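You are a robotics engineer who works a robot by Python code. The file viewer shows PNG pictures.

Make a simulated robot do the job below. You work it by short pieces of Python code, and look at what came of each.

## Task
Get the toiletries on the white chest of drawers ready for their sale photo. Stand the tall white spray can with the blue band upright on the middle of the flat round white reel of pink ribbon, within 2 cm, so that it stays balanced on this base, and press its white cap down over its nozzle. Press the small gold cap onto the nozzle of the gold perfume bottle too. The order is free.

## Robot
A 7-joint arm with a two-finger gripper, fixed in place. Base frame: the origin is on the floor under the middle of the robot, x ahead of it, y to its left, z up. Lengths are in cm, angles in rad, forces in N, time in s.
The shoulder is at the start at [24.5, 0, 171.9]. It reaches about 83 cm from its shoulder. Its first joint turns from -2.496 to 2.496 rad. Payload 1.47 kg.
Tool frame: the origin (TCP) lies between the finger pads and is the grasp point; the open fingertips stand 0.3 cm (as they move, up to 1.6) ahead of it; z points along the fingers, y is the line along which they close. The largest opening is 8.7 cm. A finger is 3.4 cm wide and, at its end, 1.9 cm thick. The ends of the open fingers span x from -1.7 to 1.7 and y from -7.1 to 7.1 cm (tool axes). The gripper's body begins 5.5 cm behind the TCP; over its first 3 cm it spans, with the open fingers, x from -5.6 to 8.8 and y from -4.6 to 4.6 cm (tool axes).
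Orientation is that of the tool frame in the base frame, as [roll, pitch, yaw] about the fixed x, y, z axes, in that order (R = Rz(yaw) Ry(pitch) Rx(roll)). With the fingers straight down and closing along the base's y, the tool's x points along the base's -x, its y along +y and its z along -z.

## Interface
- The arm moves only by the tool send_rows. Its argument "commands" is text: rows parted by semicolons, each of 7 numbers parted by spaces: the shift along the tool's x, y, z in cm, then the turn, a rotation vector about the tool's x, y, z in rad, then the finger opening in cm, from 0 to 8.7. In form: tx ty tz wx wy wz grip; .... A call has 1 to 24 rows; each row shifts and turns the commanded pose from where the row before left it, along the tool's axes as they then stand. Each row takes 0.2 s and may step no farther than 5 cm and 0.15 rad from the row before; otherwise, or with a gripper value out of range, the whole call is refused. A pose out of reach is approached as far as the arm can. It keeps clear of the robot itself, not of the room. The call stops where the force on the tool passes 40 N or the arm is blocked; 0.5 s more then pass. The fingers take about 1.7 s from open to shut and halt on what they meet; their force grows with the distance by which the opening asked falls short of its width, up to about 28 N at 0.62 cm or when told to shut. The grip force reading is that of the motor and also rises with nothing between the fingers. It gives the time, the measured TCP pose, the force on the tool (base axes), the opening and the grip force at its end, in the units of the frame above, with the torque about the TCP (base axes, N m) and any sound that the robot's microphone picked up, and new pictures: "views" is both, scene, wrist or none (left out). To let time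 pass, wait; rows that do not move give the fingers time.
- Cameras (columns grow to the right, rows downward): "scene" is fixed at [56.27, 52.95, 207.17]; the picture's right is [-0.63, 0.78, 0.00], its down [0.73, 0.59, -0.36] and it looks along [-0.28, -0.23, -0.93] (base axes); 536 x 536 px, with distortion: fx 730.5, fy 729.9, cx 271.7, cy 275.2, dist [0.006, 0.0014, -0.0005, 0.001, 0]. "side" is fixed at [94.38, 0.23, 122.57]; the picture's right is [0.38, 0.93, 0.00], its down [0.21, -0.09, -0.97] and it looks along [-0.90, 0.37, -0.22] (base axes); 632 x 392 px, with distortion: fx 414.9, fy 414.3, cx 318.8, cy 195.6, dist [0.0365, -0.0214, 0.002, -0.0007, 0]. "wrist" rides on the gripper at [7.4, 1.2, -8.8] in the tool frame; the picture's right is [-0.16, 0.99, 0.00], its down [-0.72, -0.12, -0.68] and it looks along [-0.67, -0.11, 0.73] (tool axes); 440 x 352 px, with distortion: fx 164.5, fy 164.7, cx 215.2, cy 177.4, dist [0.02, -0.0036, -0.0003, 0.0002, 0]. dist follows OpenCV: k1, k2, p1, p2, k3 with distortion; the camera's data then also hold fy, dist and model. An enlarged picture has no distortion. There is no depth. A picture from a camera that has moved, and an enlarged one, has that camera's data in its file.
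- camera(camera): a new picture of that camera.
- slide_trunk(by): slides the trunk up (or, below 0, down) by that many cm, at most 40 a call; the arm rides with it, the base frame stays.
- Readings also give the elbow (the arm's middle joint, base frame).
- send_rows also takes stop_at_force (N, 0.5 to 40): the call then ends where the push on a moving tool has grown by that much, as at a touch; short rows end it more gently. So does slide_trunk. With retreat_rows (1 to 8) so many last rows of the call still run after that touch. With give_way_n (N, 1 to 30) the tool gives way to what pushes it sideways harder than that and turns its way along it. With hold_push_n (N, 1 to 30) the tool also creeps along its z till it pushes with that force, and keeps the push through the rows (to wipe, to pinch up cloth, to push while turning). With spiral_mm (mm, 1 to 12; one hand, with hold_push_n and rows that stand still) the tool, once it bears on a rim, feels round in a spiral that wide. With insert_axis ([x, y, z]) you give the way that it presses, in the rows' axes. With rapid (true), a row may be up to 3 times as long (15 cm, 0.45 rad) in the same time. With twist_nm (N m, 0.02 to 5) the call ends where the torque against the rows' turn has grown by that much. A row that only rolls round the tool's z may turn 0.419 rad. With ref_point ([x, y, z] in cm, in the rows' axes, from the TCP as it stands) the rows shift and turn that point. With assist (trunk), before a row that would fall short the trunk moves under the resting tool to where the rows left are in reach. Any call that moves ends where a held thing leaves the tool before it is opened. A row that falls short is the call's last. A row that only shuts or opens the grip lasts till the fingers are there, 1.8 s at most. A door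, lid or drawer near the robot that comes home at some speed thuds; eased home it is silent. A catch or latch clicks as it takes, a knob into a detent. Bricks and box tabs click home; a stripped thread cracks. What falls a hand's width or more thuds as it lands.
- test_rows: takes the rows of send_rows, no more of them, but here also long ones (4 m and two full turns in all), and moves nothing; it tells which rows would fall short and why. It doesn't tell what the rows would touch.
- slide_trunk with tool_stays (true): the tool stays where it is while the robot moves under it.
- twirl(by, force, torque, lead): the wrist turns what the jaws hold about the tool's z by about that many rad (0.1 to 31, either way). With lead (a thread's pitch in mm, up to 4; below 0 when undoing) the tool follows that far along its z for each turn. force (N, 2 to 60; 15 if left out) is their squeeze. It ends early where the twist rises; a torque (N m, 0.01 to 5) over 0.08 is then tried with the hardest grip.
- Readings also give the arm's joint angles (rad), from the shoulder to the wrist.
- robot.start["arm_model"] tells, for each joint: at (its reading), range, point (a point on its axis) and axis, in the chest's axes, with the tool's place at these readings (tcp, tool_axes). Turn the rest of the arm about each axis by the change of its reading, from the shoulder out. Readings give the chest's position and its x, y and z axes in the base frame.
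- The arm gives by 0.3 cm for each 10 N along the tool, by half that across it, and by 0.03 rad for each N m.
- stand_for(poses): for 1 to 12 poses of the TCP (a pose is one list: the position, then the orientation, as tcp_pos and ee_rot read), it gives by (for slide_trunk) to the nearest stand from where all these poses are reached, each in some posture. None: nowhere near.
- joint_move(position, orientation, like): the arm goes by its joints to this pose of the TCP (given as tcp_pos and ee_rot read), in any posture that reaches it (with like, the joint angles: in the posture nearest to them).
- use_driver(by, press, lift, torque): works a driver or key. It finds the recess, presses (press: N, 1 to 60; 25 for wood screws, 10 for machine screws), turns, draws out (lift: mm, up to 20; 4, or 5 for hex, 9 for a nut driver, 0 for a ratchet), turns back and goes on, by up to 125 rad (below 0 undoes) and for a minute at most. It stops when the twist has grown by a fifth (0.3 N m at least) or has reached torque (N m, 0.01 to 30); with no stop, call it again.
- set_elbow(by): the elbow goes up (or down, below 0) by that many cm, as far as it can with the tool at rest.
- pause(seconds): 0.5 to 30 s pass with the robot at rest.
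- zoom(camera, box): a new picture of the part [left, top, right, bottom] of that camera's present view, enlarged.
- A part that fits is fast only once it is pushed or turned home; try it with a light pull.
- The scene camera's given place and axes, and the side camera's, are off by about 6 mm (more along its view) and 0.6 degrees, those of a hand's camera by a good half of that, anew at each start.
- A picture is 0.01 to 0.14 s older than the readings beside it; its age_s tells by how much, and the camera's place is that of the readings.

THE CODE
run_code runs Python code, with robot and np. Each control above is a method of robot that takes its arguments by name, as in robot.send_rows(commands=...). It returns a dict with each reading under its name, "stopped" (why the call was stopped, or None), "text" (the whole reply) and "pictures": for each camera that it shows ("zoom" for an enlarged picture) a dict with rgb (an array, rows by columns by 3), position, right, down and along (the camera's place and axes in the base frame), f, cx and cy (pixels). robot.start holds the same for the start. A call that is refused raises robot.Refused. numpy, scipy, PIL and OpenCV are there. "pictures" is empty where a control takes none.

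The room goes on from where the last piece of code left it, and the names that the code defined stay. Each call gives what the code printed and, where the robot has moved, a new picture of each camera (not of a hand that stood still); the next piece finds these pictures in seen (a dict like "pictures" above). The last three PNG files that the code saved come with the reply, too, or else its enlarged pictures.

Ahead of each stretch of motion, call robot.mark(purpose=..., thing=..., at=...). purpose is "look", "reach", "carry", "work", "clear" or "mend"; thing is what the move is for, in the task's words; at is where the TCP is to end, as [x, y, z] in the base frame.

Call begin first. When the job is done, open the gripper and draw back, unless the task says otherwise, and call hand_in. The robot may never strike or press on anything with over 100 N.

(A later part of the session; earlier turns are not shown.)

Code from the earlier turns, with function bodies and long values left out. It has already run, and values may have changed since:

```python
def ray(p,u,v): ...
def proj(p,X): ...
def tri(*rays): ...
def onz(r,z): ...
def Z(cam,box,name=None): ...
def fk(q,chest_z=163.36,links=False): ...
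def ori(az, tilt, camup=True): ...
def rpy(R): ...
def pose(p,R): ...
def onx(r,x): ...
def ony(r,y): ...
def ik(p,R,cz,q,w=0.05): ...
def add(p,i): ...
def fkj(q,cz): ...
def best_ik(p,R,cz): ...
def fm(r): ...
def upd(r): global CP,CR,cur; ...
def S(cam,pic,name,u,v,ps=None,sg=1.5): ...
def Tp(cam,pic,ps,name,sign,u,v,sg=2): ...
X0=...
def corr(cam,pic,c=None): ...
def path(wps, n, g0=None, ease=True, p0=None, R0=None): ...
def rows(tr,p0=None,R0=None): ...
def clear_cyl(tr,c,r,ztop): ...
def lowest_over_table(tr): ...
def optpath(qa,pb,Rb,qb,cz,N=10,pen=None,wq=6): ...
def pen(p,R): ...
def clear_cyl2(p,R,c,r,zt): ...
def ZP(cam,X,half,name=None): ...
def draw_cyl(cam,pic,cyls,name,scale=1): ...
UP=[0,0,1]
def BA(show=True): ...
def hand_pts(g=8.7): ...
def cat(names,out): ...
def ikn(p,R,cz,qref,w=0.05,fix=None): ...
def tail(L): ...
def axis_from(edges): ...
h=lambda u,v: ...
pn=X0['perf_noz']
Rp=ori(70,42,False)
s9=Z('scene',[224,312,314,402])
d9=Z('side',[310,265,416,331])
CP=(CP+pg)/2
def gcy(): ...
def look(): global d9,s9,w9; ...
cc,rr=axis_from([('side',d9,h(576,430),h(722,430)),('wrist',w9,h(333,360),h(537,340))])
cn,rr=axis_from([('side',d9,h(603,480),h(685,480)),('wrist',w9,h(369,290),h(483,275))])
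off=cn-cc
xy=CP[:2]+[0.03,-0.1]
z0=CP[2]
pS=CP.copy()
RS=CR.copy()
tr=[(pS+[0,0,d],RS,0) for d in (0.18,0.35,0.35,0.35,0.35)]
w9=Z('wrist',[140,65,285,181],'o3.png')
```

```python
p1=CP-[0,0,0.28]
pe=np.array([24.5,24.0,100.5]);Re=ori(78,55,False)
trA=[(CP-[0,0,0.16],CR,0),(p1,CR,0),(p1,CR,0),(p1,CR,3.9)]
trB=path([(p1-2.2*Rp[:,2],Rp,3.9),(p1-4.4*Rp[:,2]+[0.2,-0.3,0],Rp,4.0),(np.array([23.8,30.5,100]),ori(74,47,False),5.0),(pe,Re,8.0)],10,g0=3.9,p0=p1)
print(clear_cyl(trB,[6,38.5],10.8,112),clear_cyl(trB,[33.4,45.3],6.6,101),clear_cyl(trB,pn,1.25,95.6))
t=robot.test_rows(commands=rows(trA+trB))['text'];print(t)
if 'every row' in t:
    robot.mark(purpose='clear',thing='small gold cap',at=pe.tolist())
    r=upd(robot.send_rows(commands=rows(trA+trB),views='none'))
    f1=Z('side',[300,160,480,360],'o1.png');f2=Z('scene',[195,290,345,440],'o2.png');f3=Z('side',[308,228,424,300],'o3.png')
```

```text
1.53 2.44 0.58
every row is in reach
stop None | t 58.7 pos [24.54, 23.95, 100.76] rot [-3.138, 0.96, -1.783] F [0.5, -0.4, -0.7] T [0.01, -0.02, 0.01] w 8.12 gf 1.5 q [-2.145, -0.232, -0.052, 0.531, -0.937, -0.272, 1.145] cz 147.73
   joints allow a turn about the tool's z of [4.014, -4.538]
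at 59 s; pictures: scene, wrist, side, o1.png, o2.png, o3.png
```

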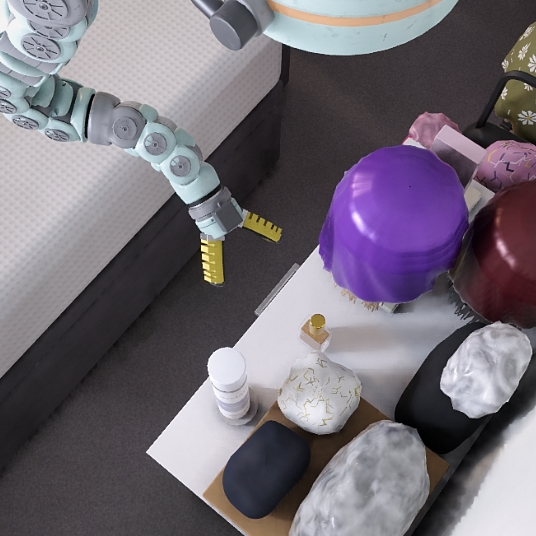

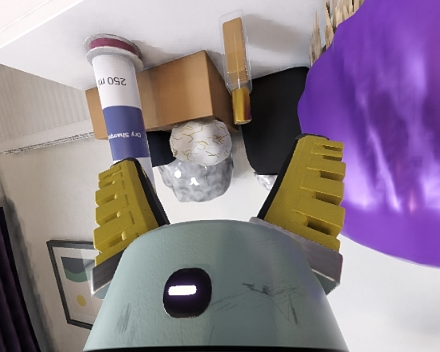

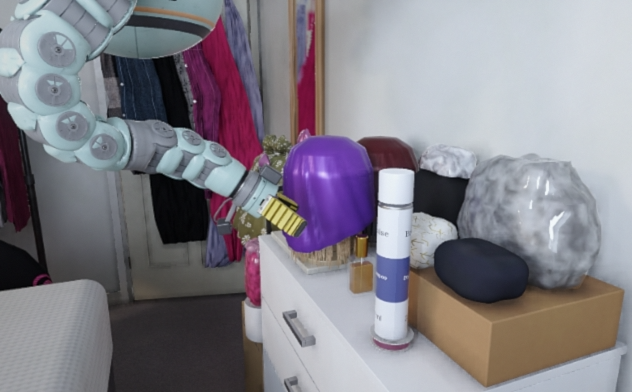

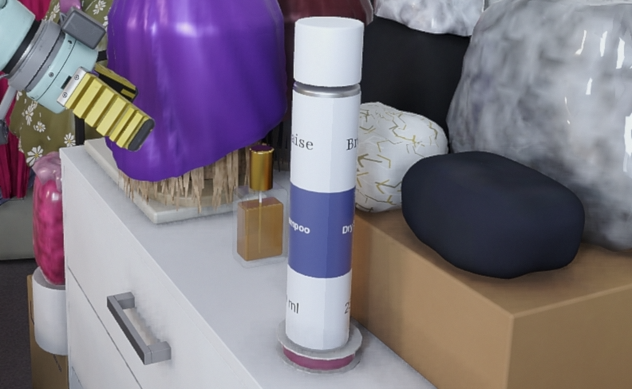

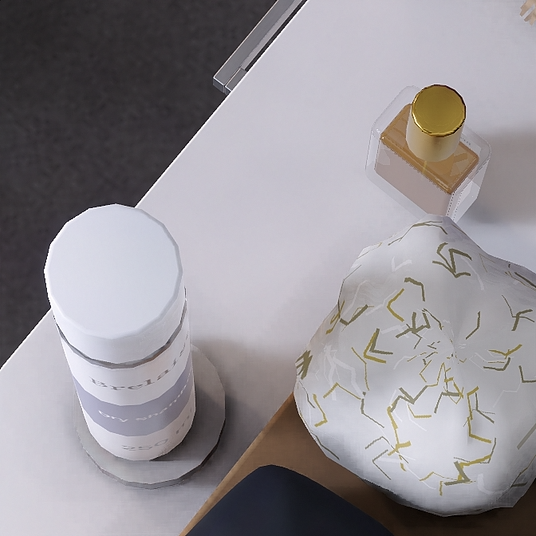

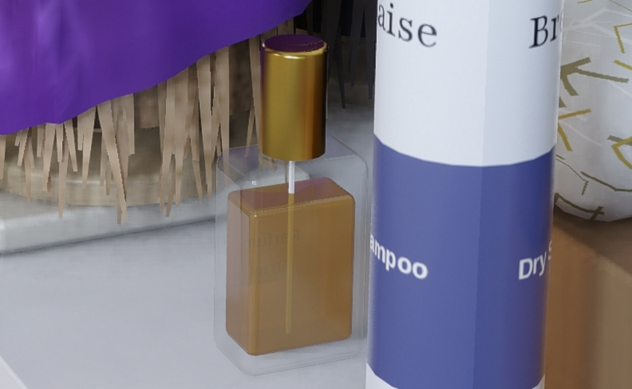

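```python
top,e=tri(ray(corr('scene',f2),114,272),ray(corr('side',f1),330,21));print(top,e,np.linalg.norm(top[:2]-X0['reel'][:2]))
print(tri(ray(corr('scene',f2),438.5,110),ray(corr('side',f3),294.5,44)),pn)
draw_cyl('scene',f2,[(X0['reel'],3.5,UP)],'o1.png')
```

```text
[ 41.26  34.53 111.61] [0.05, 0.05] 0.3406524281646642
(array([24.01, 38.09, 95.46]), [0.02, 0.02]) [23.89092881 38.18929774 93.77537904]
at 59 s; pictures: o1.png
```

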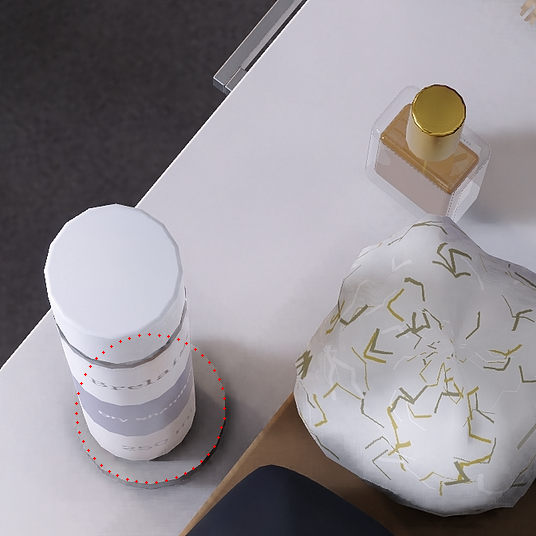

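Request:
hand_in()

```text
Handed in.
```

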